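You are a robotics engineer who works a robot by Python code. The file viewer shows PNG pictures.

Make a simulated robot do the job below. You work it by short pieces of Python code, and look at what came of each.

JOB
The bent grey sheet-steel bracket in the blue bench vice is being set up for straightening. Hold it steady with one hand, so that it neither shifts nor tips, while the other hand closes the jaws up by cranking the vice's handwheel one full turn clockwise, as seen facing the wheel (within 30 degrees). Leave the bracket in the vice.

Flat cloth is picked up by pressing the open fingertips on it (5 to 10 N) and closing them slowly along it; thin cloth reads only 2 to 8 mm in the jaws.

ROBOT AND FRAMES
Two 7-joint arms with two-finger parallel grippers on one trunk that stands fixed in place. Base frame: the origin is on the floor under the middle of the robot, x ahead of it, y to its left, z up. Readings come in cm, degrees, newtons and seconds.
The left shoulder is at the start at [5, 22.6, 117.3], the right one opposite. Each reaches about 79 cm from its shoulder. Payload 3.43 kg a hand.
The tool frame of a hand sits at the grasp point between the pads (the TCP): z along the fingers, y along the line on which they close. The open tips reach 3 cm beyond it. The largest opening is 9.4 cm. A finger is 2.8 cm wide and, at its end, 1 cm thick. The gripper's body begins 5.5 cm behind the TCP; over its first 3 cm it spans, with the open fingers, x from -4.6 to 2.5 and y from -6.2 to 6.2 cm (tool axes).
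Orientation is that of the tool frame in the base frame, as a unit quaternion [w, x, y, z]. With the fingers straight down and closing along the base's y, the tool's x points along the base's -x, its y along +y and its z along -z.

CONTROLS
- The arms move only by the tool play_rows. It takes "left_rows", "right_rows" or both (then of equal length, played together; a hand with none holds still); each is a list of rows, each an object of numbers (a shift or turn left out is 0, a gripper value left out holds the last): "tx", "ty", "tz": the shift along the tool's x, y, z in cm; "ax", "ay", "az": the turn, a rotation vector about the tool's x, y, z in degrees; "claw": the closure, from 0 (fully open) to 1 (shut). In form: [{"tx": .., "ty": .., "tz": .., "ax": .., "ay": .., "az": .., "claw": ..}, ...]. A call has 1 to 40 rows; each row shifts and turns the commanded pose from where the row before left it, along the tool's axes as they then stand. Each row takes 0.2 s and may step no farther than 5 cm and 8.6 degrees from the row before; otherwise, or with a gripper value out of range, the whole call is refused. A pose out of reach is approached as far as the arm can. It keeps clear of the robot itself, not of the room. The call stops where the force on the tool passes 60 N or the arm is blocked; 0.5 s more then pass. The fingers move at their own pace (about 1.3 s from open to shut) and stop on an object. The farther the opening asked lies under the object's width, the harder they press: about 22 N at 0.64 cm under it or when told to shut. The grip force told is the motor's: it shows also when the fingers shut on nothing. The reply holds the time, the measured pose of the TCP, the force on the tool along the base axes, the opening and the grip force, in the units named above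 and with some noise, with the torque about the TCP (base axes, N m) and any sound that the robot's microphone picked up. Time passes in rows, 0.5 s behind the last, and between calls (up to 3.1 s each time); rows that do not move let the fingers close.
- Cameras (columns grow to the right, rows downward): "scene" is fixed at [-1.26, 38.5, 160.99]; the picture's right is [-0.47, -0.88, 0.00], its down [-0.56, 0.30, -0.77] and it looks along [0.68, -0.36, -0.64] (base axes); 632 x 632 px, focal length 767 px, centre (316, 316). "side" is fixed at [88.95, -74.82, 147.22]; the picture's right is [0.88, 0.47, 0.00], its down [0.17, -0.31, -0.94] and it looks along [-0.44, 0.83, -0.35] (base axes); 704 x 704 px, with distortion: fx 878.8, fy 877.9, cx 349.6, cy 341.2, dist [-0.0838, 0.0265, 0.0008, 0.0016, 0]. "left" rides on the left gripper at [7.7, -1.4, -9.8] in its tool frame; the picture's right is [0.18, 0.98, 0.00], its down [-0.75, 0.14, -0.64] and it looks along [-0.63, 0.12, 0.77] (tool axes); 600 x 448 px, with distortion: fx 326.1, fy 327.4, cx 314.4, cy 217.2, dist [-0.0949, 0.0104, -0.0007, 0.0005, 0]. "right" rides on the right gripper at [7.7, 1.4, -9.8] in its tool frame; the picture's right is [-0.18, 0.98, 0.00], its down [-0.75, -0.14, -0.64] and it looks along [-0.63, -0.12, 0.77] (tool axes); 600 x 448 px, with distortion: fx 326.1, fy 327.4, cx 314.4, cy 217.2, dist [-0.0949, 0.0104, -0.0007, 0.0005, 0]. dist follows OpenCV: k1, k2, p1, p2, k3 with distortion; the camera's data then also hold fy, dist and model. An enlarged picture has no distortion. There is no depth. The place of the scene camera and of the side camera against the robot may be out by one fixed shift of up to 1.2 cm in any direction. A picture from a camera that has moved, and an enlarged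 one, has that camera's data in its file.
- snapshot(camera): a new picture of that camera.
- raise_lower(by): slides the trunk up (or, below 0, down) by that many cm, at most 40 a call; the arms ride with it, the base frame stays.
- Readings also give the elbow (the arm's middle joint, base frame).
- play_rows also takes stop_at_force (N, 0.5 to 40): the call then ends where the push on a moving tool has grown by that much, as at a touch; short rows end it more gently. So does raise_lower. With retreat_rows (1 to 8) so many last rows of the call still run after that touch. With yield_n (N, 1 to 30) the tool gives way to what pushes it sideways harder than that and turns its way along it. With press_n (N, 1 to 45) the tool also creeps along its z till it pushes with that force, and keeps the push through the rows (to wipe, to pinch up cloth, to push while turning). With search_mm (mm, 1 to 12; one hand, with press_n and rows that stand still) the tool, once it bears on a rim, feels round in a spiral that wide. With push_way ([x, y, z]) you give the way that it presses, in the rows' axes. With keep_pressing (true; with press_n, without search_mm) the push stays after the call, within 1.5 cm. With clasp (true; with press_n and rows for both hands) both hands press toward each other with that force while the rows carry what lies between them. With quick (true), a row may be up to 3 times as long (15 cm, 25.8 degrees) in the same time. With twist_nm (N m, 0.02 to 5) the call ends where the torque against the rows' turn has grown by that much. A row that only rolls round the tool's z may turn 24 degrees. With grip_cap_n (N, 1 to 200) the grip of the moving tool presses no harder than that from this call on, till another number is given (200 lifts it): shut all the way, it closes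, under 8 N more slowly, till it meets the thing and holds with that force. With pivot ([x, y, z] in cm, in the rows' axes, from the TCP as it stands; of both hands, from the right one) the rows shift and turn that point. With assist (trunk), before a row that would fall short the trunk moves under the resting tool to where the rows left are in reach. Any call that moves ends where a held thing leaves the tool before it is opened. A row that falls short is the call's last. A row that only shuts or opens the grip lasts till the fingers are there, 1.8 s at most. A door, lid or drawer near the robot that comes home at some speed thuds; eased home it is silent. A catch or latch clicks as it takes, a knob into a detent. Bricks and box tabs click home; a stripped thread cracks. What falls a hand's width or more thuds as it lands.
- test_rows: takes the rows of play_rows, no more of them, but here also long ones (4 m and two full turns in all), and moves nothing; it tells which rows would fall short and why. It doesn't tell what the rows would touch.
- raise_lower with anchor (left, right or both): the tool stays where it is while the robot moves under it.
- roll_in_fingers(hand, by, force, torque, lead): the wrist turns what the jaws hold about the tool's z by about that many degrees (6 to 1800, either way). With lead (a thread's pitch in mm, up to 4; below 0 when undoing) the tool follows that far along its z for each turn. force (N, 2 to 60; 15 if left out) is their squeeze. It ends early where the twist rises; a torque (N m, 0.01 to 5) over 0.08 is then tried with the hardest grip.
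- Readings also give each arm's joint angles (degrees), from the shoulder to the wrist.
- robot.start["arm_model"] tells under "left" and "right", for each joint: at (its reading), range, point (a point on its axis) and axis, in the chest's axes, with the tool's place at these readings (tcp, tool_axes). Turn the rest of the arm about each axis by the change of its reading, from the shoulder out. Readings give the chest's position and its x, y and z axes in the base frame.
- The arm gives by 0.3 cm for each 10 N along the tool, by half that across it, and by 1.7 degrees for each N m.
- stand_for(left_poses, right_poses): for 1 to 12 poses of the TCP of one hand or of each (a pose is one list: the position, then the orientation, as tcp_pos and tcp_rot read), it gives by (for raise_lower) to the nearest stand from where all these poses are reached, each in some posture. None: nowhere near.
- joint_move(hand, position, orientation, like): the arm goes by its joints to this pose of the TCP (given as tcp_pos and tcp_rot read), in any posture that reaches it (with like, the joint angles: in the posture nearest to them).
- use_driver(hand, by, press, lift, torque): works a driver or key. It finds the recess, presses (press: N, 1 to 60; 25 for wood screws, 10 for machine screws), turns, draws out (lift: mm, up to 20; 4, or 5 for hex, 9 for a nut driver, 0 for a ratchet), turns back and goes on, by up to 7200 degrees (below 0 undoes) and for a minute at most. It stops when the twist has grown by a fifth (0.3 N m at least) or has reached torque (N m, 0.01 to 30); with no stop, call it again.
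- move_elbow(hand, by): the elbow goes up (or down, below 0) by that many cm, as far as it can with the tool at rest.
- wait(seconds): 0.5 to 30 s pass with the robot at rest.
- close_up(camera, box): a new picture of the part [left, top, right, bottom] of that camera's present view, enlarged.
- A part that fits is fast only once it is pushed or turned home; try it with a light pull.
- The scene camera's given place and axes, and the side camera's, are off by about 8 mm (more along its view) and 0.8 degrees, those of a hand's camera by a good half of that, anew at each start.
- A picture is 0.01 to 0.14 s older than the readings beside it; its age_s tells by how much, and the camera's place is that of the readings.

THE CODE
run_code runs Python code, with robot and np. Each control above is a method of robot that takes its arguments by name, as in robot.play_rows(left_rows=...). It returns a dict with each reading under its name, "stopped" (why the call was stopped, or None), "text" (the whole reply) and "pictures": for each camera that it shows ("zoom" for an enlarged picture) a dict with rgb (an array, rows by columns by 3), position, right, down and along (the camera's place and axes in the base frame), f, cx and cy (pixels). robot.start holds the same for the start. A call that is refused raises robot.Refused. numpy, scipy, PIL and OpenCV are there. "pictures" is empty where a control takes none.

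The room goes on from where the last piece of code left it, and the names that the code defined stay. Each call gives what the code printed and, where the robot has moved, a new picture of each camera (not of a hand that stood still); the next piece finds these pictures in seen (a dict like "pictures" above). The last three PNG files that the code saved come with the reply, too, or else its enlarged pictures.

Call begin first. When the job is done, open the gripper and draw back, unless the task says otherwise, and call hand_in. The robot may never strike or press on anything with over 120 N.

Request:
begin()

```text
The code runs in /workdir/runs/start0.
time: 0.0
left_tcp_pos: [42.74, 37.21, 118.13]
left_tcp_rot: [0.001, 0.0, 1.0, 0.0]
left_contact_force: [-0.5, -0.3, -0.6]
left_wrist_torque: [0.02, -0.02, 0.02]
left_gripper_width: 9.37
left_gripper_force: 0.1
left_joint angles: [-24.2, 128.5, 33.0, 89.9, 124.7, -92.6, 19.8]
left_elbow: [14.66, 45.92, 134.6]
right_tcp_pos: [39.81, -9.39, 127.01]
right_tcp_rot: [0.0, 0.0, 1.0, 0.001]
right_contact_force: [-0.5, 0.5, -0.3]
right_wrist_torque: [0.0, 0.02, -0.04]
right_gripper_width: 9.39
right_gripper_force: 0.1
right_joint angles: [122.0, 24.4, -78.9, 84.1, -60.8, 115.2, -110.7]
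right_elbow: [28.76, -33.47, 133.07]
trunk travel left (down, up): [-20.0, 6.7]
chest position: [0.04, 0.08, 117.29]
chest axes: [[1.0, 0.0002, 0.0], [-0.0002, 1.0, 0.0], [0.0, 0.0, 1.0]]
at 0 s; pictures: scene, right, left, side
```

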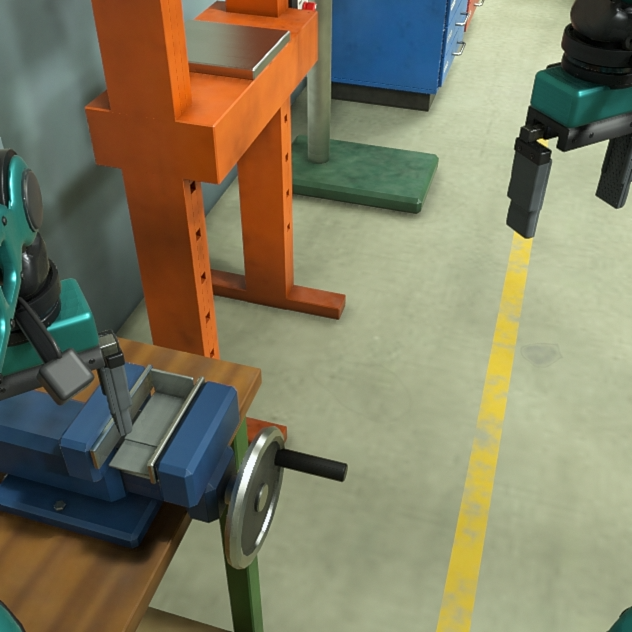

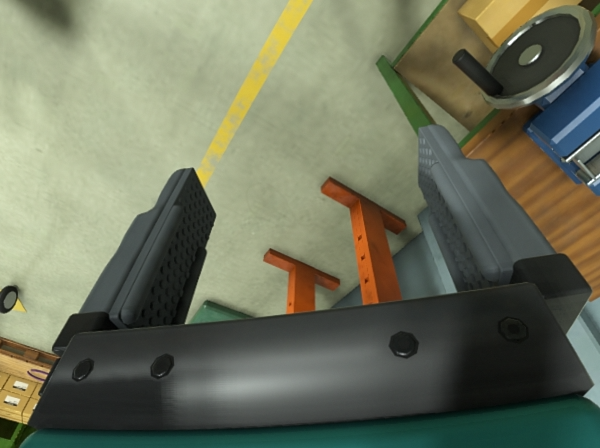

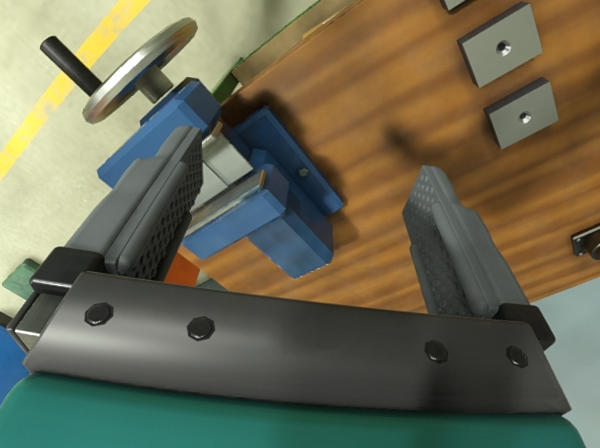

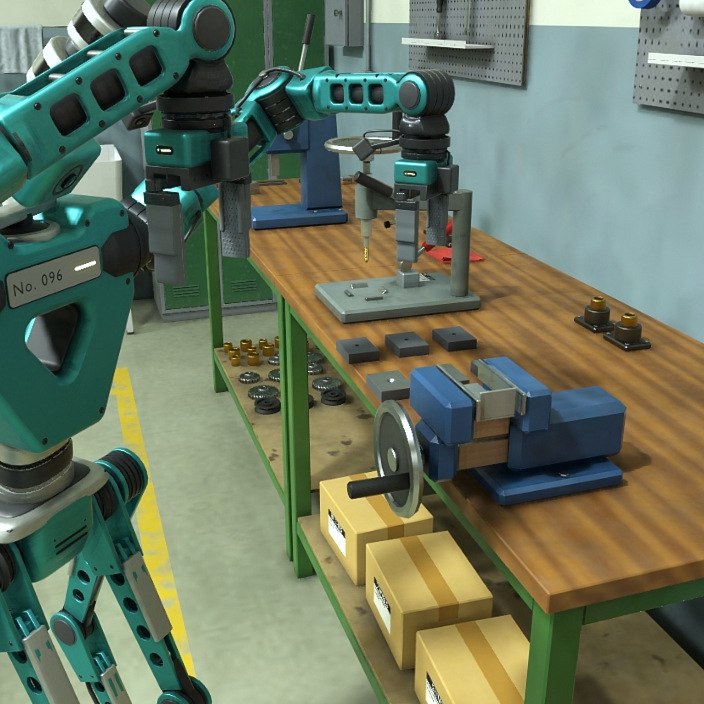

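```python
print(robot.start.keys())
for k,v in robot.start['pictures'].items():
    print(k,{a:b for a,b in v.items() if a!='rgb'})
print(robot.start['arm_model'])
r1=robot.close_up(camera='scene',box=[50,340,250,540])
r2=robot.close_up(camera='side',box=[400,330,560,490])
r3=robot.close_up(camera='scene',box=[180,390,380,590])
```

```text
dict_keys(['stopped', 'text', 'time', 'left_tcp_pos', 'left_tcp_rot', 'left_contact_force', 'left_wrist_torque', 'left_gripper_width', 'left_gripper_force', 'left_joint angles', 'left_elbow', 'right_tcp_pos', 'right_tcp_rot', 'right_contact_force', 'right_wrist_torque', 'right_gripper_width', 'right_gripper_force', 'right_joint angles', 'right_elbow', 'trunk travel left (down, up)', 'chest position', 'chest axes', 'pictures', 'arm_model'])
scene {'position': array([ -1.26,  38.5 , 160.99]), 'right': array([-0.473, -0.881,  0.   ]), 'down': array([-0.5648,  0.3033, -0.7675]), 'along': array([ 0.6762, -0.363 , -0.6411]), 'f': 767.4, 'cx': 316.0, 'cy': 316.0, 'age_s': 0.122}
right {'position': array([ 32.04,  -7.85, 136.89]), 'right': array([0.1841, 0.9829, 0.0014]), 'down': array([ 0.7538, -0.1421,  0.6415]), 'along': array([ 0.6308, -0.117 , -0.7671]), 'f': 326.1, 'cx': 314.4, 'cy': 217.2, 'fy': 327.4, 'dist': array([-0.0949,  0.0104, -0.0007,  0.0005,  0.    ]), 'model': 'radial', 'age_s': 0.044}
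left {'position': array([ 35.08,  35.8 , 127.87]), 'right': array([-1.854e-01,  9.827e-01,  7.000e-04]), 'down': array([0.753 , 0.1417, 0.6426]), 'along': array([ 0.6313,  0.1197, -0.7663]), 'f': 326.1, 'cx': 314.4, 'cy': 217.2, 'fy': 327.4, 'dist': array([-0.0949,  0.0104, -0.0007,  0.0005,  0.    ]), 'model': 'radial', 'age_s': 0.046}
side {'position': array([ 88.95, -74.82, 147.22]), 'right': array([0.8827, 0.47  , 0.    ]), 'down': array([ 0.165 , -0.3099, -0.9363]), 'along': array([-0.44  ,  0.8265, -0.3511]), 'f': 878.8, 'cx': 349.6, 'cy': 341.2, 'fy': 877.9, 'dist': array([-0.0838,  0.0265,  0.0008,  0.0016,  0.    ]), 'model': 'radial', 'age_s': 0.073}
{'left': {'at': [-24.22, 128.53, 33.05, 89.9, 124.66, -92.64, 19.83], 'range': [[-66.0, 170.0], [-23.0, 147.0], [-147.0, 147.0], [2.0, 144.0], [-164.0, 164.0], [-115.0, 115.0], [-172.0, 172.0]], 'point': [[5.0, 16.12, 0.0], [5.0, 22.56, 0.0], [7.33, 29.69, 5.18], [14.64, 45.65, 17.35], [23.99, 44.03, 18.92], [42.78, 37.27, 19.84], [42.78, 37.27, 14.34]], 'axis': [[0.0, -1.0, 0.0], [0.912, 0.0, -0.4102], [-0.2555, -0.7823, -0.5681], [0.2284, 0.5221, -0.8217], [-0.9399, 0.3383, -0.0463], [-0.3387, -0.9409, 0.0001], [-0.0001, 0.0001, 1.0]], 'slides': [False, False, False, False, False, False, False], 'tcp': [42.78, 37.27, 0.84], 'tool_axes': [[-1.0, -0.0006, -0.0001], [-0.0006, 1.0, -0.0001], [0.0001, -0.0001, -1.0]]}, 'right': {'at': [121.99, 24.41, -78.88, 84.08, -60.85, 115.16, -110.71], 'range': [[-66.0, 170.0], [-23.0, 147.0], [-147.0, 147.0], [2.0, 144.0], [-164.0, 164.0], [-115.0, 115.0], [-172.0, 172.0]], 'point': [[5.0, -16.12, 0.0], [5.0, -22.56, 0.0], [12.04, -26.33, 4.4], [28.95, -33.33, 15.41], [33.44, -26.38, 20.31], [39.84, -9.46, 28.83], [39.84, -9.45, 23.33]], 'axis': [[0.0, -1.0, 0.0], [0.5298, 0.0,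 -0.8481], [0.7723, -0.4133, 0.4825], [-0.5875, -0.1756, 0.7899], [0.3201, 0.8461, 0.4262], [-0.9353, 0.3539, -0.0002], [0.0006, 0.0009, -1.0]], 'slides': [False, False, False, False, False, False, False], 'tcp': [39.85, -9.44, 9.83], 'tool_axes': [[-1.0, 0.0002, -0.0006], [0.0002, 1.0, 0.0009], [0.0006, 0.0009, -1.0]]}}
at 0 s; pictures: 002_zoom.png, 003_zoom.png, 004_zoom.png
```

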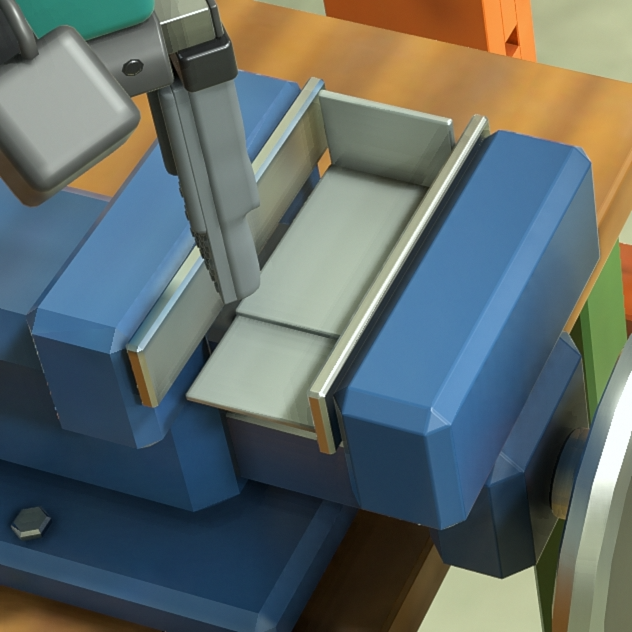

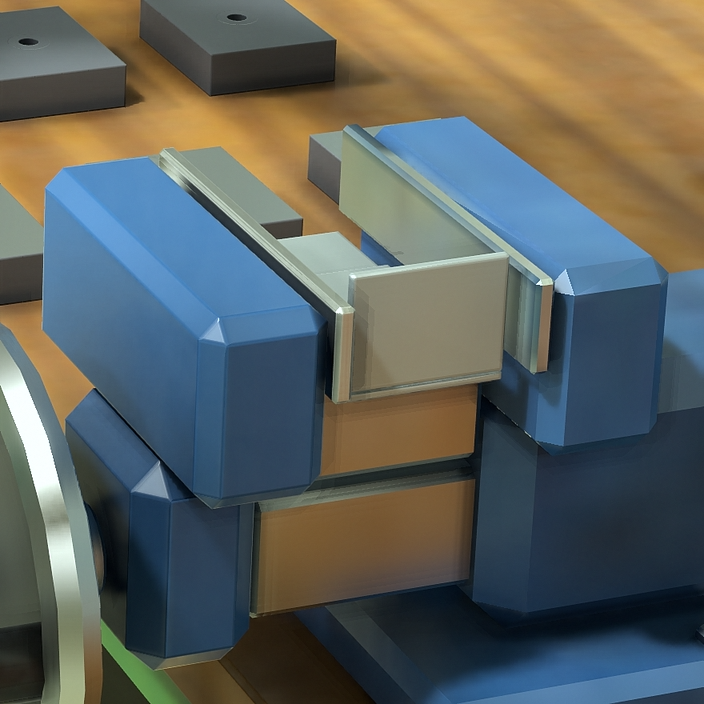

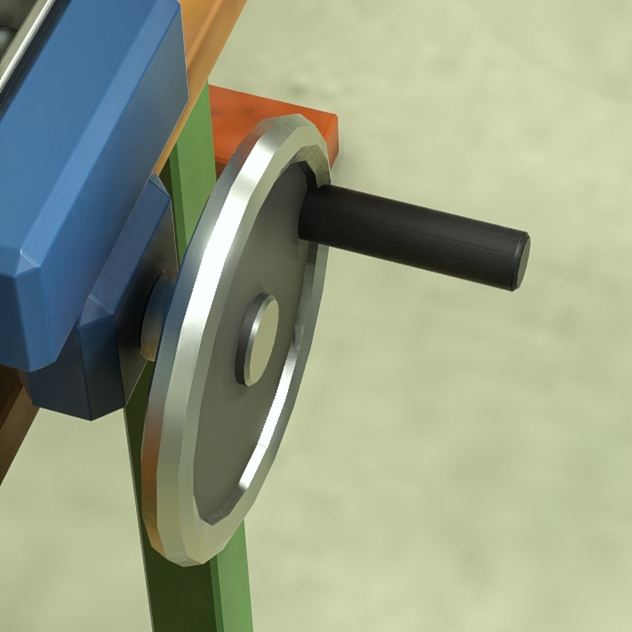

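```python
import cv2
from scipy.spatial.transform import Rotation as Rot
np.set_printoptions(precision=2,suppress=True,linewidth=160)
def ray(p,u,v):
    fx=p['f'];fy=p.get('fy',fx)
    if 'dist' in p and p['dist'] is not None:
        K=np.array([[fx,0,p['cx']],[0,fy,p['cy']],[0,0,1.]])
        x,y=cv2.undistortPointsIter(np.array([[[u,v]]],float),K,np.array(p['dist'],float),None,None,(3,50,1e-9))[0,0]
    else:
        x,y=(u-p['cx'])/fx,(v-p['cy'])/fy
    d=x*np.array(p['right'])+y*np.array(p['down'])+np.array(p['along'])
    return np.array(p['position'],float),d/np.linalg.norm(d)
def proj(p,X):
    X=np.atleast_2d(X)-np.array(p['position'])
    c=np.stack([X@np.array(p['right']),X@np.array(p['down']),X@np.array(p['along'])],1)
    fx=p['f'];fy=p.get('fy',fx)
    K=np.array([[fx,0,p['cx']],[0,fy,p['cy']],[0,0,1.]])
    d=np.array(p['dist'],float) if 'dist' in p and p['dist'] is not None else np.zeros(5)
    return cv2.projectPoints(c,np.zeros(3),np.zeros(3),K,d)[0][:,0]
def tri(*obs):
    A=np.zeros((3,3));b=np.zeros(3);rs=[]
    for p,u,v in obs:
        o,d=ray(p,u,v);M=np.eye(3)-np.outer(d,d);A+=M;b+=M@o;rs.append((o,M))
    X=np.linalg.solve(A,b)
    return X,np.array([np.linalg.norm(M@(X-o)) for o,M in rs])
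def onplane(p,u,v,P0,n):
    o,d=ray(p,u,v);return o+d*((np.array(P0)-o)@n)/(d@n)
Z1=r1['pictures']['zoom'];Z2=r2['pictures']['zoom'];Z3=r3['pictures']['zoom']
S=robot.start['pictures']
print({a:b for a,b in Z1.items() if a!='rgb'})
print('lip top fixed side',tri((Z1,321,92),(Z2,506,254)))
print('lip top moving side',tri((Z1,452,120),(Z2,352,275)))
print('fixed plate far top',tri((Z1,317,79),(Z2,546,280)))
print('fixed plate near top',tri((Z1,134,349),(Z2,351,126)))
print('mov plate far top',tri((Z1,480,117),(Z2,343,309)))
print('mov plate near top',tri((Z1,317,391),(Z2,168,151)))
print('slide near corner fixed side',tri((Z1,188,398),(Z2,338,232)))
print('handle end',tri((Z3,521,261),(S['side'],351,490),(S['left'],49,44),(S['right'],461,57)))
print('hub',tri((Z3,263,340),(S['side'],393,460),(S['right'],531,55)))
r4=robot.close_up(camera='side',box=[330,385,470,525])
r5=robot.close_up(camera='right',box=[440,0,600,120])
r6=robot.close_up(camera='left',box=[20,0,340,280])
```

```text
{'position': array([ -1.26,  38.5 , 160.99]), 'right': array([-0.47, -0.88,  0.  ]), 'down': array([-0.56,  0.3 , -0.77]), 'along': array([ 0.68, -0.36, -0.64]), 'f': 2424.9, 'cx': 840.6, 'cy': -75.8, 'age_s': 0.122}
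lip top fixed side (array([ 59.87,  25.5 , 102.88]), array([0.52, 0.52]))
lip top moving side (array([ 56.48,  22.01, 102.87]), array([0.54, 0.54]))
fixed plate far top (array([ 61.14,  25.31, 102.38]), array([0.49, 0.49]))
fixed plate near top (array([ 52.05,  34.23, 102.39]), array([0.6, 0.6]))
mov plate far top (array([ 56.68,  20.93, 102.3 ]), array([0.59, 0.59]))
mov plate near top (array([ 47.75,  29.7 , 102.34]), array([0.68, 0.68]))
slide near corner fixed side (array([52.21, 33.04, 99.18]), array([0.58, 0.58]))
handle end (array([45.54,  9.24, 92.19]), array([0.42, 1.01, 0.73, 0.11]))
hub (array([46.39, 18.79, 92.2 ]), array([0.59, 0.73, 0.28]))
at 0 s; pictures: 005_zoom.png, 006_zoom.png, 007_zoom.png
```

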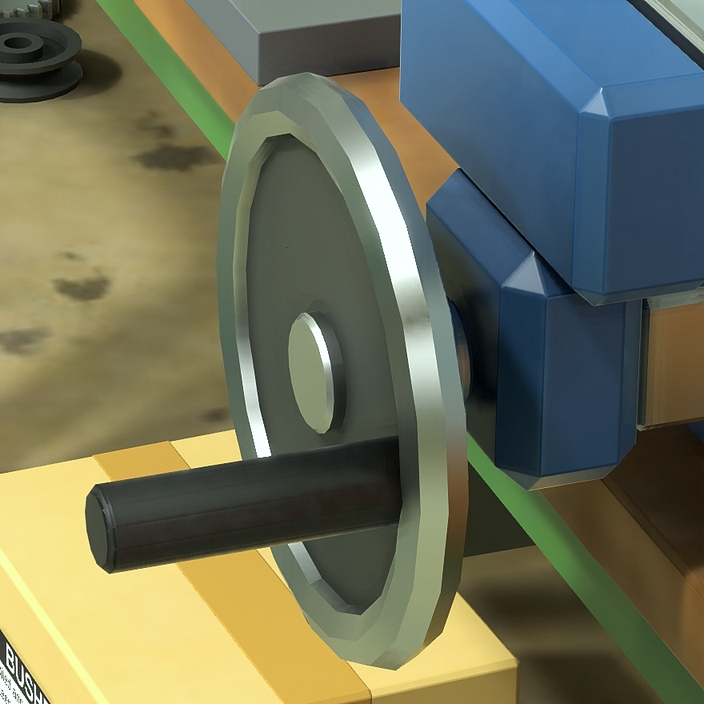

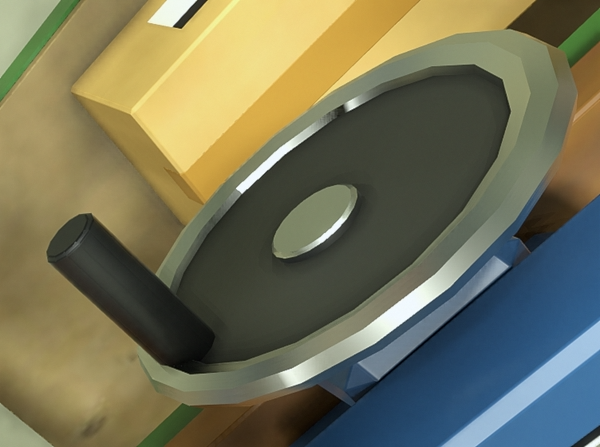

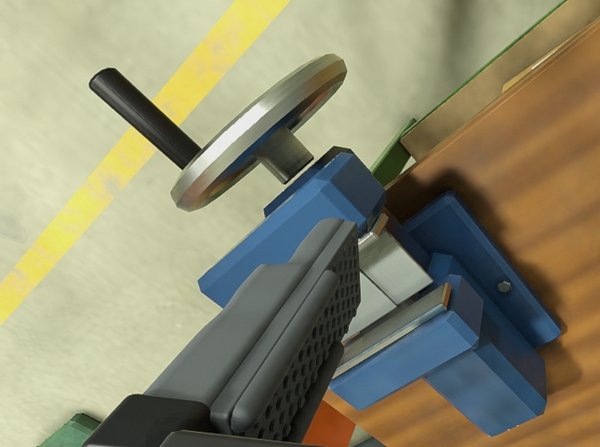

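```python
state={'last':robot.start}
def q2R(q): return Rot.from_quat([q[1],q[2],q[3],q[0]]).as_matrix()
def R2q(R):
    x,y,z,w=Rot.from_matrix(R).as_quat();return [float(w),float(x),float(y),float(z)]
def pose(h,r=None):
    r=r or state['last'];return np.array(r[h+'_tcp_pos'],float),q2R(r[h+'_tcp_rot'])
def mkrow(p0,R0,p1,R1,claw=None):
    t=R0.T@(p1-p0);w=Rot.from_matrix(R0.T@R1).as_rotvec(degrees=True)
    d=dict(tx=float(t[0]),ty=float(t[1]),tz=float(t[2]),ax=float(w[0]),ay=float(w[1]),az=float(w[2]))
    if claw is not None:d['claw']=claw
    return d
def rows_to(h,p1,R1=None,step=2.5,ang=6,claw=None,start=None):
    p0,R0=start if start is not None else pose(h)
    p1=np.array(p1,float);R1=R0 if R1 is None else R1
    w=Rot.from_matrix(R0.T@R1).as_rotvec()
    n=int(max(1,np.ceil(np.linalg.norm(p1-p0)/step),np.ceil(np.degrees(np.linalg.norm(w))/ang)))
    P=[(p0+(p1-p0)*i/n,R0@Rot.from_rotvec(w*i/n).as_matrix()) for i in range(n+1)]
    return [mkrow(*P[i],*P[i+1],claw) for i in range(n)]
def show(r,hands=('left','right')):
    print('t',r['time'],'stopped',r['stopped'])
    for h in hands:
        if h+'_tcp_pos' in r:
            print(h,'pos',r[h+'_tcp_pos'],'rot',r[h+'_tcp_rot'],'F',r[h+'_contact_force'],'T',r[h+'_wrist_torque'],'w',r[h+'_gripper_width'],'gf',r[h+'_gripper_force'],'J',r[h+'_joint angles'],'el',r[h+'_elbow'])
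def play(h,rows,**k):
    r=robot.play_rows(**{h+'_rows':rows},**k);state['last']={**state['last'],**r};return r
def go(h,p1,R1=None,step=2.5,ang=6,claw=None,**k):
    r=play(h,rows_to(h,p1,R1,step,ang,claw),**k);show(r,(h,));return r
up=np.array([0,0,1.])
a=np.array([0.70,0.714,0]);a/=np.linalg.norm(a);b=np.cross(a,up)
print(a,b)
RL=np.stack([-a,-b,-up],1);print(np.linalg.det(RL))
rows=rows_to('left',[55.5,27,113],RL)
print(robot.test_rows(left_rows=rows)['text'])
r=play('left',rows);print(r['text'])
```

```text
[0.7  0.71 0.  ] [ 0.71 -0.7   0.  ]
0.9999999999999999
every row is in reach
time: 2.1
left_tcp_pos: [55.6, 27.09, 112.85]
left_tcp_rot: [-0.002, -0.388, 0.922, 0.002]
left_contact_force: [-0.5, 0.2, -0.7]
left_wrist_torque: [0.0, -0.01, -0.03]
left_gripper_width: 9.37
left_gripper_force: 0.0
left_joint angles: [-59.7, 146.8, 61.5, 63.8, 117.0, -92.3, 70.4]
left_elbow: [28.49, 37.83, 130.06]
right_tcp_pos: [39.79, -9.38, 127.02]
right_tcp_rot: [0.001, 0.0, 1.0, 0.001]
right_contact_force: [0.1, 0.5, -0.2]
right_wrist_torque: [-0.05, -0.01, -0.01]
right_gripper_width: 9.39
right_gripper_force: 0.0
right_joint angles: [121.8, 24.5, -78.9, 84.4, -60.9, 114.9, -110.6]
right_elbow: [29.03, -33.15, 132.68]
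left joints allow a turn about the tool's z of: [240.0, -100.0]
trunk travel left (down, up): [-20.0, 6.7]
chest position: [-0.16, -0.01, 117.42]
chest axes: [[1.0, 0.0, 0.0003], [0.0, 1.0, -0.0001], [-0.0003, 0.0001, 1.0]]
at 2 s; pictures: scene, left, side
```

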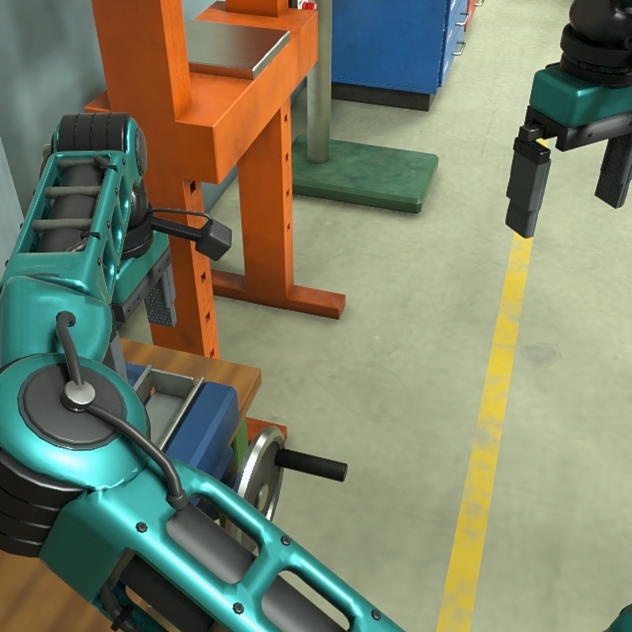

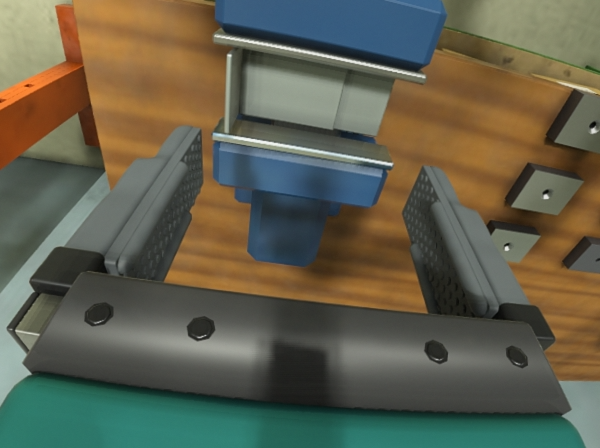

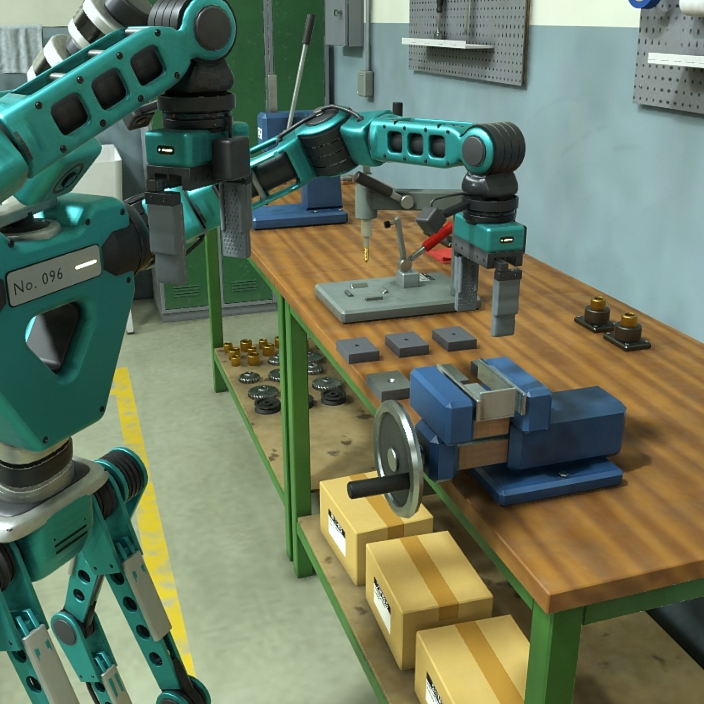

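```python
LA=robot.close_up(camera='left',box=[200,10,440,190])['pictures']['zoom']
r=go('left',np.array([55.5,27,113])-6*a+3.0*b)
LB=robot.close_up(camera='left',box=[230,80,470,260])['pictures']['zoom']
```

```text
t 3.3 stopped None
left pos [53.19, 20.65, 113.06] rot [0.004, -0.387, 0.922, -0.001] F [0.8, -0.2, -0.4] T [0.0, 0.02, -0.04] w 9.37 gf 0.1 J [-66.4, 146.6, 79.1, 73.6, 107.9, -97.5, 85.0] el [29.51, 37.57, 127.33]
at 3 s; pictures: scene, left, side, 011_zoom.png, 013_zoom.png
```

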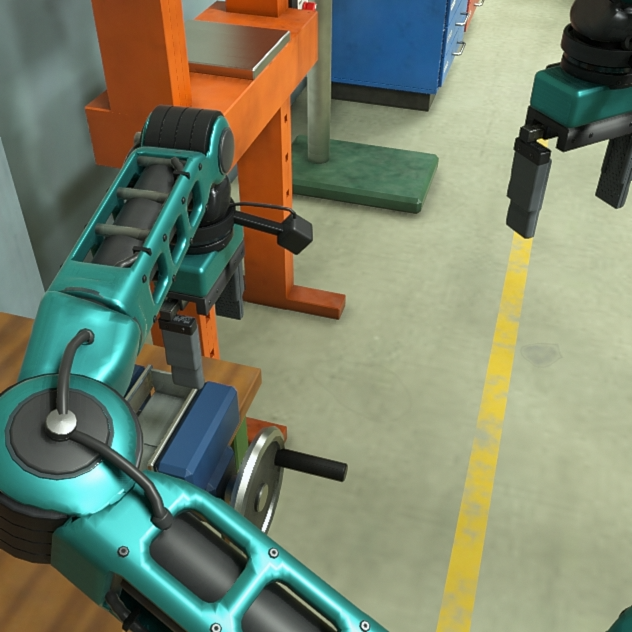

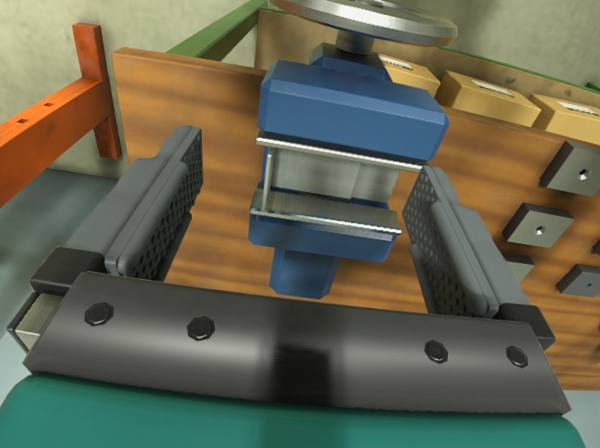

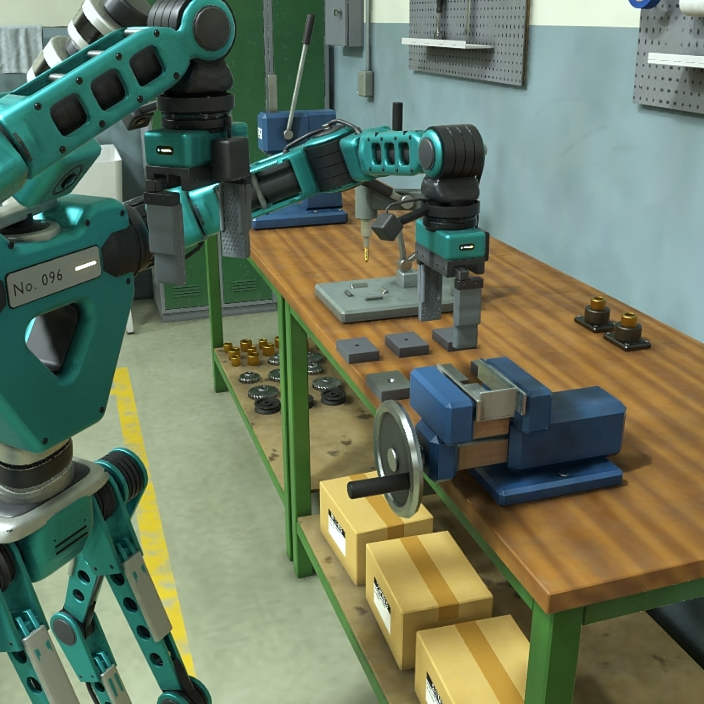

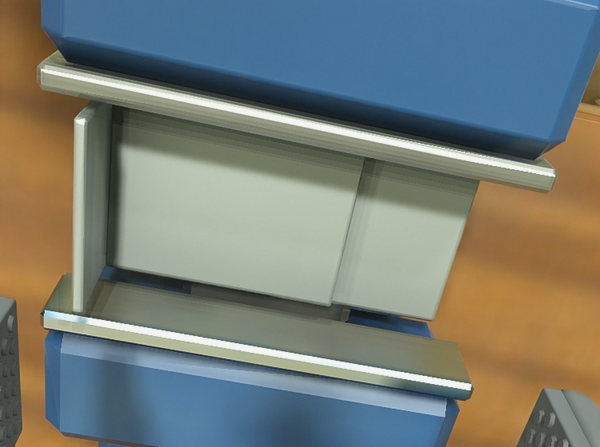

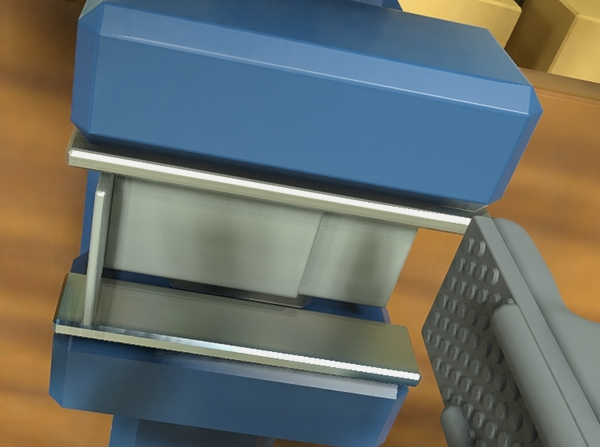

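```python
def V(X): X=np.array(X);return np.array([X@a,X@b,X[2]])
def W(v): return v[0]*a+v[1]*b+v[2]*up
def T(n,*o):
    X,e=tri(*o);print(n,X,'V',V(X),'res',e);return X
T('lip top mov',(LA,80,120),(LB,100,193))
T('lip top fix',(LA,78,310),(LB,86,327))
T('flat fix lip corner',(LA,108,266),(LB,104,268))
T('flat fix bend',(LA,331,305),(LB,298,294))
T('tail fix',(LA,433,320),(LB,386,306))
T('mov plate far',(LA,39,77),(LB,68,156))
T('fix plate far',(LA,43,321),(LB,55,329))
T('fix plate near',(LA,472,390),(LB,421,378))
print('with fixed cams')
T('lip top mov',(LA,80,120),(LB,100,193),(Z1,452,120),(Z2,352,275))
T('lip top fix',(LA,78,310),(LB,86,327),(Z1,321,92),(Z2,506,254))
T('flat fix bend',(LA,331,305),(LB,298,294),(Z1,237,314))
T('tail fix',(LA,433,320),(LB,386,306),(Z1,188,398),(Z2,338,232))
T('lip top fixed side',(Z1,321,92),(Z2,506,254))
T('lip top moving side',(Z1,452,120),(Z2,352,275))
T('lip bottom fix',(Z1,333,166),(Z2,501,372))
T('fixed plate far top',(Z1,317,79),(Z2,546,280))
T('fixed plate near top',(Z1,134,349),(Z2,351,126))
T('mov plate far top',(Z1,480,117),(Z2,343,309))
T('mov plate near top',(Z1,317,391),(Z2,168,151))
T('tail',(Z1,188,398),(Z2,338,232))
Z4=r4['pictures']['zoom'];Z5=r5['pictures']['zoom'];Z6=r6['pictures']['zoom']
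T('handle end',(Z3,521,261),(Z4,97,528),(Z5,70,237))
T('hub',(Z3,263,340),(Z4,309,373),(Z5,312,218))
T('handle end',(Z3,521,261),(Z4,97,528))
T('hub',(Z3,263,340),(Z4,309,373))
```

```text
lip top mov [ 57.72  21.68 102.77] V [ 55.89  26.04 102.77] res [0.07 0.07]
lip top fix [ 60.99  25.09 103.11] V [ 60.61  25.98 103.11] res [0.1 0.1]
flat fix lip corner [61.02 25.4  99.42] V [60.86 25.79 99.42] res [0.09 0.09]
flat fix bend [55.97 30.58 99.  ] V [61.02 18.56 99.  ] res [0.04 0.04]
tail fix [53.44 32.89 99.07] V [60.89 15.14 99.07] res [0.06 0.06]
mov plate far [ 58.09  20.5  102.03] V [ 55.31  27.12 102.03] res [0.05 0.05]
fix plate far [ 62.34  24.95 102.46] V [ 61.46  27.06 102.46] res [0.07 0.07]
fix plate near [ 53.19  33.97 102.26] V [ 61.49  14.2  102.26] res [0.05 0.05]
with fixed cams
lip top mov [ 57.15  21.67 102.95] V [ 55.49  25.64 102.95] res [0.41 0.53 0.52 0.98]
lip top fix [ 60.5   25.14 103.05] V [ 60.3   25.61 103.05] res [0.37 0.56 0.56 0.94]
flat fix bend [56.04 30.75 98.69] V [61.19 18.49 98.69] res [0.05 0.05 0.01]
tail fix [52.94 32.85 99.1 ] V [60.52 14.8  99.1 ] res [0.45 0.54 0.44 1.09]
lip top fixed side [ 59.87  25.5  102.88] V [ 60.13  24.9  102.88] res [0.52 0.52]
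lip top moving side [ 56.48  22.01 102.87] V [ 55.25  24.92 102.87] res [0.54 0.54]
lip bottom fix [60.01 25.52 99.14] V [60.23 24.98 99.14] res [0.55 0.55]
fixed plate far top [ 61.14  25.31 102.38] V [ 60.88  25.94 102.38] res [0.49 0.49]
fixed plate near top [ 52.05  34.23 102.39] V [ 60.87  13.2  102.39] res [0.6 0.6]
mov plate far top [ 56.68  20.93 102.3 ] V [ 54.62  25.82 102.3 ] res [0.59 0.59]
mov plate near top [ 47.75  29.7  102.34] V [ 54.64  13.3  102.34] res [0.68 0.68]
tail [52.21 33.04 99.18] V [60.15 14.16 99.18] res [0.58 0.58]
handle end [45.14  9.09 92.18] V [38.09 25.87 92.18] res [0.73 0.82 0.33]
hub [46.27 18.7  92.23] V [45.74 19.95 92.23] res [0.73 0.77 0.31]
handle end [44.89  9.32 92.18] V [38.08 25.53 92.18] res [0.74 0.74]
hub [46.06 18.91 92.28] V [45.74 19.65 92.28] res [0.72 0.72]
at 3 s; pictures: none, as the robot has not moved
```

```python
from scipy.optimize import least_squares
AM=robot.start['arm_model']
def fk(h,q,chest=None,full=False):
    m=AM[h];chest=np.array(state['last']['chest position']) if chest is None else chest
    R=np.eye(3);t=np.zeros(3);pts=[]
    for i in range(7):
        p=np.array(m['point'][i]);ax=np.array(m['axis'][i]);ax=ax/np.linalg.norm(ax)
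        pts.append(R@p+t+chest)
        Ri=Rot.from_rotvec(ax*np.radians(q[i]-m['at'][i])).as_matrix()
        t=t+R@(p-Ri@p);R=R@Ri
    P=R@np.array(m['tcp'])+t+chest;RR=R@np.array(m['tool_axes']).T
    return (P,RR,np.array(pts)) if full else (P,RR)
print(fk('left',state['last']['left_joint angles']),pose('left'))
def ik(h,P,R,q0,chest=None,wc=0.002):
    rg=np.array(AM[h]['range']);mid=rg.mean(1);half=(rg[:,1]-rg[:,0])/2
    def f(q):
        p,r=fk(h,q,chest)
        return np.r_[p-P,Rot.from_matrix(r.T@R).as_rotvec()*30,wc*20*((q-mid)/half)**3]
    s=least_squares(f,np.clip(q0,rg[:,0]+.1,rg[:,1]-.1),bounds=(rg[:,0],rg[:,1]))
    return s.x,np.linalg.norm(s.fun[:6])
rng=np.random.default_rng(0)
def sols(h,P,R,n=14,chest=None):
    rg=np.array(AM[h]['range']);out=[]
    for i in range(n):
        q,e=ik(h,P,R,rng.uniform(rg[:,0],rg[:,1]),chest)
        if e<0.1 and not any(np.abs(q-o).max()<8 for o in out):
            out.append(q);print('  ',q.round(0),'elbow',fk(h,q,chest,True)[2][3])
    return out
print('left lip');sl=sols('left',W([58.4,26,103.5]),RL)
def Rr(phi): # phi=0: camera up
    return Rot.from_rotvec(a*np.radians(phi)).as_matrix()@np.stack([up,b,a],1)
for th in (0,90,180,270):
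    P=W([40,20.6+6*np.cos(np.radians(th)),92.2-6*np.sin(np.radians(th))])
    print('right',th);sols('right',P,Rr(0))
```

```text
(array([ 53.17,  20.6 , 113.08]), array([[-0.7 , -0.71,  0.01],
       [-0.71,  0.7 , -0.  ],
       [-0.  , -0.  , -1.  ]])) (array([ 53.19,  20.65, 113.06]), array([[-0.7 , -0.71,  0.01],
       [-0.71,  0.7 ,  0.  ],
       [-0.01, -0.  , -1.  ]]))
left lip
   [ 98.  28. -96.  56.  97. -92.  73.] elbow [ 32.46  35.24 121.08]
   [ 109.  -23.  121.   56. -118.  -82.   20.] elbow [ 32.42  12.24 125.76]
   [ 101.   28. -102.   56.  -78.   90. -107.] elbow [ 32.37  35.11 122.08]
   [  77.  -20.   48.   56.  -57. -113.   21.] elbow [ 33.7   13.49 112.25]
right 0
   [  4.  -6. -31.  97.  46. -20. 133.] elbow [  8.72 -18.47  87.29]
   [ 38.  20. -77.  97. -52. -27. -87.] elbow [ 23.38 -31.14  94.48]
   [   4.   -5.  -32.   97. -136.   19.  -44.] elbow [  9.1  -19.09  87.26]
right 90
   [   1.   -5.  -40.   88. -114.    6.  -69.] elbow [  6.96 -18.49  87.13]
   [  1.  -5. -40.  88.  65.  -6. 112.] elbow [  7.02 -18.57  87.12]
   [ 19.   9. -65.  88. 106.  18.  94.] elbow [ 15.5  -25.28  88.77]
   [ 27.  12. -76.  88. -71. -27. -78.] elbow [ 19.28 -26.74  90.64]
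right 180
   [ 26.   6. -77.  98. 128.  35.  77.] elbow [ 18.94 -23.97  90.18]
   [-10. -17. -40.  98.  26. -15. 136.] elbow [  1.56 -12.57  88.7 ]
   [ 33.   7. -84.  98. -52. -40. -96.] elbow [ 21.66 -24.49  91.79]
   [ -12.  -19.  -38.   98. -147.   16.  -54.] elbow [  0.77 -11.54  89.19]
right 270
   [ -2. -15. -35. 107.  20. -28. 149.] elbow [  5.72 -13.75  88.11]
   [ 46.  15. -84. 107. 144.  42.  82.] elbow [ 26.72 -28.74  96.74]
   [ 46.  15. -84. 107. -36. -43. -98.] elbow [ 26.8  -28.75  96.83]
   [  -2.  -15.  -35.  107. -160.   28.  -31.] elbow [  5.71 -13.75  88.11]
at 3 s; pictures: none, as the robot has not moved
```

```python
print(robot.test_rows(left_rows=rows_to('left',W([58.4,26,103]),RL))['text'])
for dz in (0,-5,-10,-14):
    ch=np.array(state['last']['chest position'])+[0,0,dz]
    q,e=ik('left',W([58.4,26,103]),RL,np.array(state['last']['left_joint angles']),ch);print(dz,q.round(0),e,fk('left',q,ch,True)[2][3])
    q=np.array([38,20,-77,97,-52,-27,-157.])
    for th in range(0,361,45):
        P=W([40.6,20.6+6*np.cos(np.radians(th)),92.2-6*np.sin(np.radians(th))])
        q,e=ik('right',P,Rr(-70+th*320/360),q,ch,wc=0.0005);print('    R',th,q.round(0),round(e,2),fk('right',q,ch,True)[2][3])
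```

```text
left hand would fall short: row 1, 2, 3, 4, 5 (row 1: joint 1, 2 at its end (1 is at the shoulder); short by 2.4 cm and 0.0 degrees; another posture of the arm reaches the last pose; with assist the robot looks for a place from which the rows are in reach)
0 [-66. 147.  57.  70. 116. -76.  75.] 3.3484542829555735 [ 29.61  37.69 126.97]
    R 0 [  59.   19. -102.   96.  -52.  -43. -134.] 0.0 [ 30.1  -30.71 101.95]
    R 45 [  37.   16.  -81.   89.  -66.  -28. -103.] 0.0 [ 23.13 -29.2   93.65]
    R 90 [ 27.  10. -76.  87. -72. -26. -68.] 0.0 [ 19.42 -26.21  90.64]
    R 135 [ 26.   7. -77.  90. -65. -30. -39.] 0.0 [ 18.58 -24.25  90.01]
    R 180 [ 28.   6. -78.  97. -52. -35. -12.] 0.0 [ 19.6  -23.61  90.51]
    R 225 [ 33.   8. -77. 104. -40. -39.  21.] 0.0 [ 21.9  -24.74  91.97]
    R 270 [ 35.  12. -72. 106. -32. -35.  57.] 0.0 [ 22.88 -27.15  92.98]
    R 315 [ 26.  13. -60. 103. -23. -23.  81.] 0.0 [ 19.29 -27.5   90.78]
    R 360 [ 15.   7. -47.  96.   0. -12.  86.] 0.0 [ 14.42 -24.78  88.35]
-5 [-66. 147.  65.  67. 113. -85.  74.] 3.0016265251284495 [ 29.58  37.57 122.23]
    R 0 [  71.   20. -108.  103.  -41.  -48. -135.] 0.0 [ 32.5  -30.94 102.02]
    R 45 [  48.   19.  -89.   98.  -50.  -36. -109.] 0.0 [ 26.81 -30.46  92.44]
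    R 90 [ 33.  13. -78.  96. -53. -31. -82.] 0.0 [ 21.77 -27.32  87.23]
    R 135 [ 30.   8. -77.  99. -49. -35. -53.] 0.0 [ 20.41 -24.73  86.03]
    R 180 [ 33.   6. -78. 104. -40. -42. -20.] 0.0 [ 22.03 -23.59  86.98]
    R 225 [ 40.   7. -77. 109. -30. -46.  16.] 0.0 [ 24.8  -24.51  89.14]
    R 270 [ 42.  12. -73. 111. -23. -43.  53.] 0.0 [ 25.82 -27.14  90.44]
    R 315 [ 34.  14. -62. 109. -16. -32.  80.] 0.0 [ 22.43 -28.16  87.86]
    R 360 [ 20.   9. -49. 103.  -2. -21.  92.] 0.0 [ 16.7  -25.61  84.27]
-10 [-66. 147.  74.  63. 109. -93.  74.] 3.2768600287909653 [ 29.52  37.48 117.52]
    R 0 [  82.   19. -110.  109.  -32.  -51. -135.] 0.0 [ 33.92 -30.9  102.25]
    R 45 [  58.   20.  -93.  105.  -38.  -42. -113.] 0.0 [ 29.75 -31.05  91.56]
    R 90 [ 41.  14. -81. 104. -40. -38. -89.] 0.0 [ 24.9  -28.02  84.79]
    R 135 [ 36.   8. -78. 106. -37. -41. -60.] 0.0 [ 23.06 -24.8   82.79]
    R 180 [ 40.   5. -79. 110. -30. -49. -25.] 0.0 [ 25.09 -23.19  84.32]
    R 225 [ 49.   6. -78. 114. -21. -53.  15.] 0.0 [ 28.16 -24.06  87.46]
    R 270 [ 51.  12. -74. 115. -14. -50.  53.] 0.0 [ 28.98 -26.95  88.92]
    R 315 [ 42.  14. -63. 113.  -9. -40.  80.] 0.0 [ 25.63 -28.38  85.55]
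    R 360 [ 26.   9. -50. 109.  -0. -30.  96.] 0.0 [ 19.52 -26.06  80.67]
-14 [-66. 147.  81.  61. 105. -99.  74.] 3.9351598568302255 [ 29.44  37.43 113.76]
    R 0 [  90.   19. -112.  112.  -25.  -52. -134.] 0.0 [ 34.36 -30.81 102.49]
    R 45 [  66.   20.  -95.  109.  -30.  -46. -114.] 0.0 [ 31.61 -31.24  91.11]
    R 90 [ 48.  14. -82. 108. -31. -43. -92.] 0.0 [ 27.36 -28.22  83.29]
    R 135 [ 42.   7. -78. 110. -29. -47. -63.] 0.0 [ 25.55 -24.59  80.81]
    R 180 [ 48.   4. -79. 113. -23. -55. -25.] 0.0 [ 27.89 -22.72  83.09]
    R 225 [ 58.   6. -78. 116. -14. -59.  17.] 0.0 [ 30.96 -23.72  87.27]
    R 270 [ 60.  12. -74. 117.  -8. -54.  55.] 0.0 [ 31.44 -26.82  88.64]
    R 315 [ 49.  14. -63. 116.  -4. -45.  81.] 0.0 [ 28.16 -28.39  84.28]
    R 360 [ 32.  10. -51. 112.   2. -36.  99.] 0.0 [ 22.07 -26.19  78.25]
at 3 s; pictures: scene, side
```

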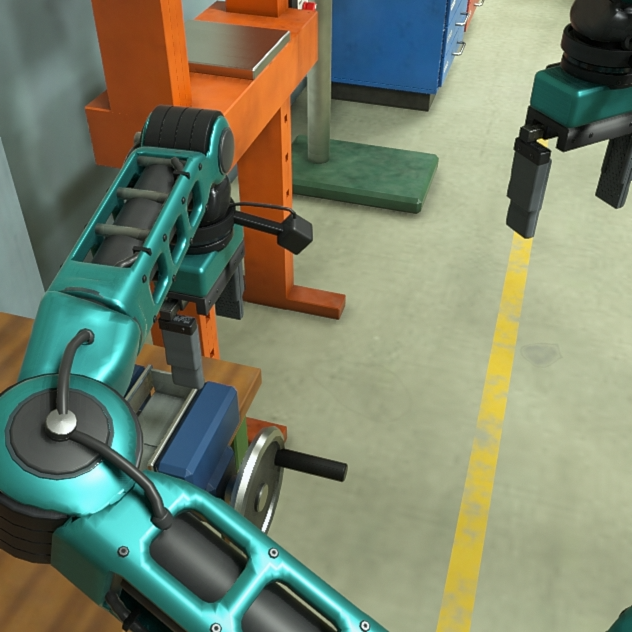

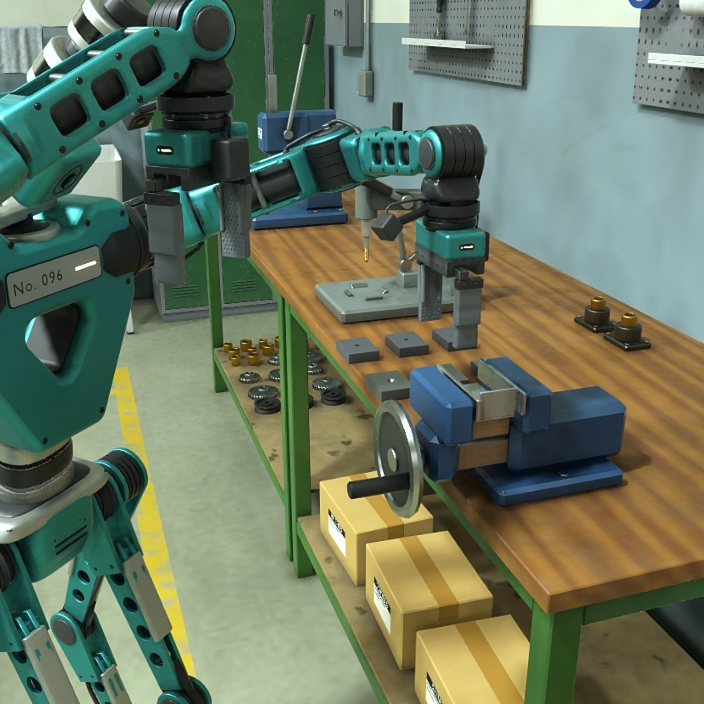

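```python
Xc=T('bench corner',(S['scene'],261,370),(S['side'],551,596))
zb=Xc[2]
for n,(u,v) in dict(base_fl=(341,323),base_bl=(316,295),base_fr=(481,308),blue_base=(252,228),edge=(285,296)).items():
    X=onplane(S['side'],u,v,[0,0,zb],up);print(n,X,V(X))
q0=np.array(state['last']['left_joint angles'])
Rd=q2R([0,0,1,0]);
for P in ([30,40,112],[30,36,112],[28,38,110]):
    print(P)
    rg=np.array(AM['left']['range'])
    for j1,j2,j3 in ((-30,110,30),(0,100,0),(40,90,-40),(100,80,-100),(120,60,-120)):
        def f(x):
            q=np.r_[j1,x];p,r=fk('left',q);return np.r_[p-P,Rot.from_matrix(r.T@RL).as_rotvec()*30]
        s=least_squares(f,[j2,j3,110,100,-100,60]);q=np.r_[j1,s.x]
        print('   ',q.round(0),round(np.linalg.norm(s.fun),2),fk('left',q,None,True)[2][3])
```

```text
bench corner [70.76  8.32 85.92] V [55.47 44.7  85.92] res [0.33 0.33]
base_fl [ 5.4  78.27 85.92] [ 59.67 -50.94  85.92]
base_bl [-9.05 92.72 85.92] [ 59.88 -71.38  85.92]
base_fr [ 27.94 101.66  85.92] [ 92.15 -51.22  85.92]
blue_base [-60.24 142.21  85.92] [  59.37 -142.57   85.92]
edge [-14.99  88.72  85.92] [ 52.86 -72.81  85.92]
[30, 40, 112]
    [ -30.   90.   59.  120.  105. -115.   79.] 0.0 [  6.81  52.92 118.21]
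    [  0. 166. -29. 120. 165. -54.  25.] 0.0 [  6.81  30.6  146.55]
    [  40.   90.  -11.  120.  105. -115.   79.] 0.0 [  6.83  52.92 118.17]
    [ 100.   90.  -71.  120.  105. -115.   79.] 0.0 [  6.82  52.92 118.2 ]
    [ 120.   90.  -91.  120.  105. -115.   79.] 0.0 [  6.82  52.92 118.21]
[30, 36, 112]
    [ -30.   95.   58.  124.  110. -110.   87.] 0.0 [  8.13  52.67 120.41]
    [   0.   99.   25.  124.  112. -104.   85.] 0.0 [  6.88  52.39 122.95]
    [  40.   68.    0.  125.  101. -133.   93.] 0.86 [ 13.78  50.79 109.96]
    [ 100.   86.  -70.  124.  108. -114.   88.] 0.0 [  9.1   52.69 118.63]
    [ 120.   86.  -91.  124.  109. -112.   88.] 0.0 [  8.72  52.7  119.31]
[28, 38, 110]
    [ -30.   86.   58.  127.  106. -114.   84.] 0.0 [  5.88  52.97 116.56]
    [  0. 171. -30. 127. 169. -48.  22.] 0.0 [  6.78  28.43 147.06]
    [  40.  101.  -19.  127.  110. -102.   80.] 0.0 [  3.22  52.5  122.37]
    [ 100.   93.  -73.  127.  107. -111.   83.] 0.0 [  5.21  52.98 117.84]
    [ 120.   93.  -93.  127.  106. -112.   83.] 0.0 [  5.46  52.99 117.36]
at 3 s; pictures: none, as the robot has not moved
```

```python
r=go('left',[34,38,114],RL)
q0=np.array(state['last']['left_joint angles'])
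P2=np.array([38,36,114.])
def f(x):
    q=np.r_[125,x];p,r=fk('left',q);return np.r_[p-P2,Rot.from_matrix(r.T@RL).as_rotvec()*30]
s=least_squares(f,[60,-110,110,105,-100,80]);q1=np.r_[125,s.x];print(q1,np.linalg.norm(s.fun))
for t in np.linspace(0,1,9):
    p,R,pts=fk('left',q0+(q1-q0)*t,None,True);print(round(t,2),p,R[:,2],pts[3])
```

```text
t 6.0 stopped None
left pos [34.2, 37.96, 114.23] rot [-0.004, -0.387, 0.922, 0.001] F [-0.1, -0.1, -0.5] T [0.0, 0.03, 0.01] w 9.37 gf 0.1 J [-33.0, 102.0, 58.0, 112.0, 109.7, -108.6, 79.5] el [10.0, 51.71, 123.41]
[ 125.     72.11 -101.18  106.61  106.91 -108.09   81.72] 6.295349919259152e-13
0.0 [ 34.17  37.97 114.13] [-0.01 -0.   -1.  ] [ 10.29  51.89 123.33]
0.12 [ 33.05  40.47 113.71] [ 0.   -0.04 -1.  ] [  7.87  52.41 122.3 ]
0.25 [ 32.46  41.7  112.62] [ 0.01 -0.1  -1.  ] [  6.6   52.76 120.44]
0.38 [ 32.69  41.61 111.35] [ 0.01 -0.17 -0.99] [  6.69  52.9  118.43]
0.5 [ 33.66  40.43 110.42] [ 0.   -0.21 -0.98] [  8.    52.82 116.96]
0.62 [ 35.04  38.63 110.19] [-0.01 -0.22 -0.97] [ 10.09  52.54 116.59]
0.75 [ 36.41  36.87 110.76] [-0.02 -0.19 -0.98] [ 12.33  52.09 117.6 ]
0.88 [ 37.47  35.81 112.06] [-0.01 -0.11 -0.99] [ 13.99  51.5  119.97]
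1.0 [ 38.  36. 114.] [ 0. -0. -1.] [ 14.45  50.83 123.32]
at 6 s; pictures: scene, left, side
```

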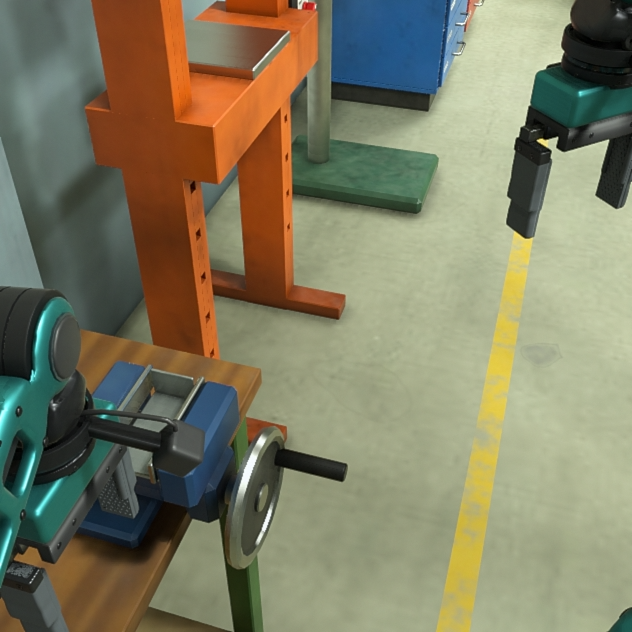

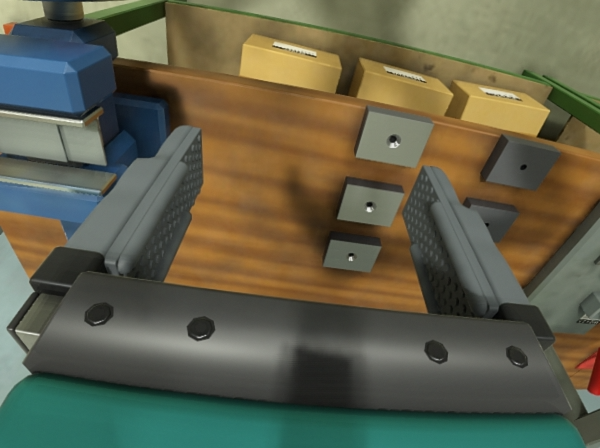

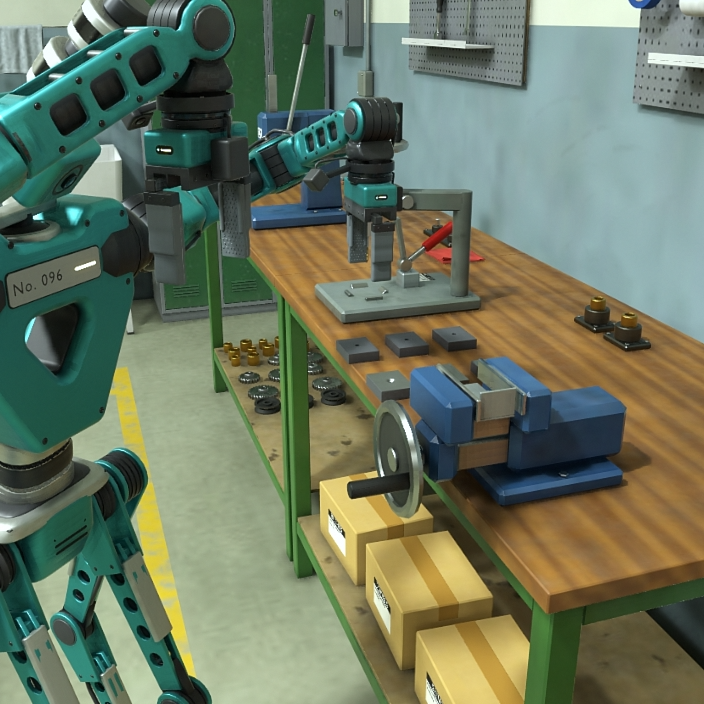

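```python
def upd(r): state['last']={**state['last'],**r};return r
r=upd(robot.joint_move(hand='left',position=[38,36,114],orientation=R2q(RL),like=[float(x) for x in q1]));show(r,('left',))
rows=rows_to('left',W([58.4,26,112]),RL)
print(robot.test_rows(left_rows=rows+rows_to('left',W([58.4,26,103]),RL,start=(W([58.4,26,112]),RL)))['text'])
```

```text
t 11.4 stopped None
left pos [38.0, 35.93, 114.01] rot [-0.001, -0.389, 0.921, -0.001] F [0.7, -0.6, 0.4] T [-0.01, -0.01, 0.0] w 9.37 gf 0.1 J [120.4, 72.5, -96.1, 106.8, 105.9, -108.9, 82.3] el [14.59, 51.09, 122.79]
every row is in reach
at 11 s; pictures: scene, left, side
```

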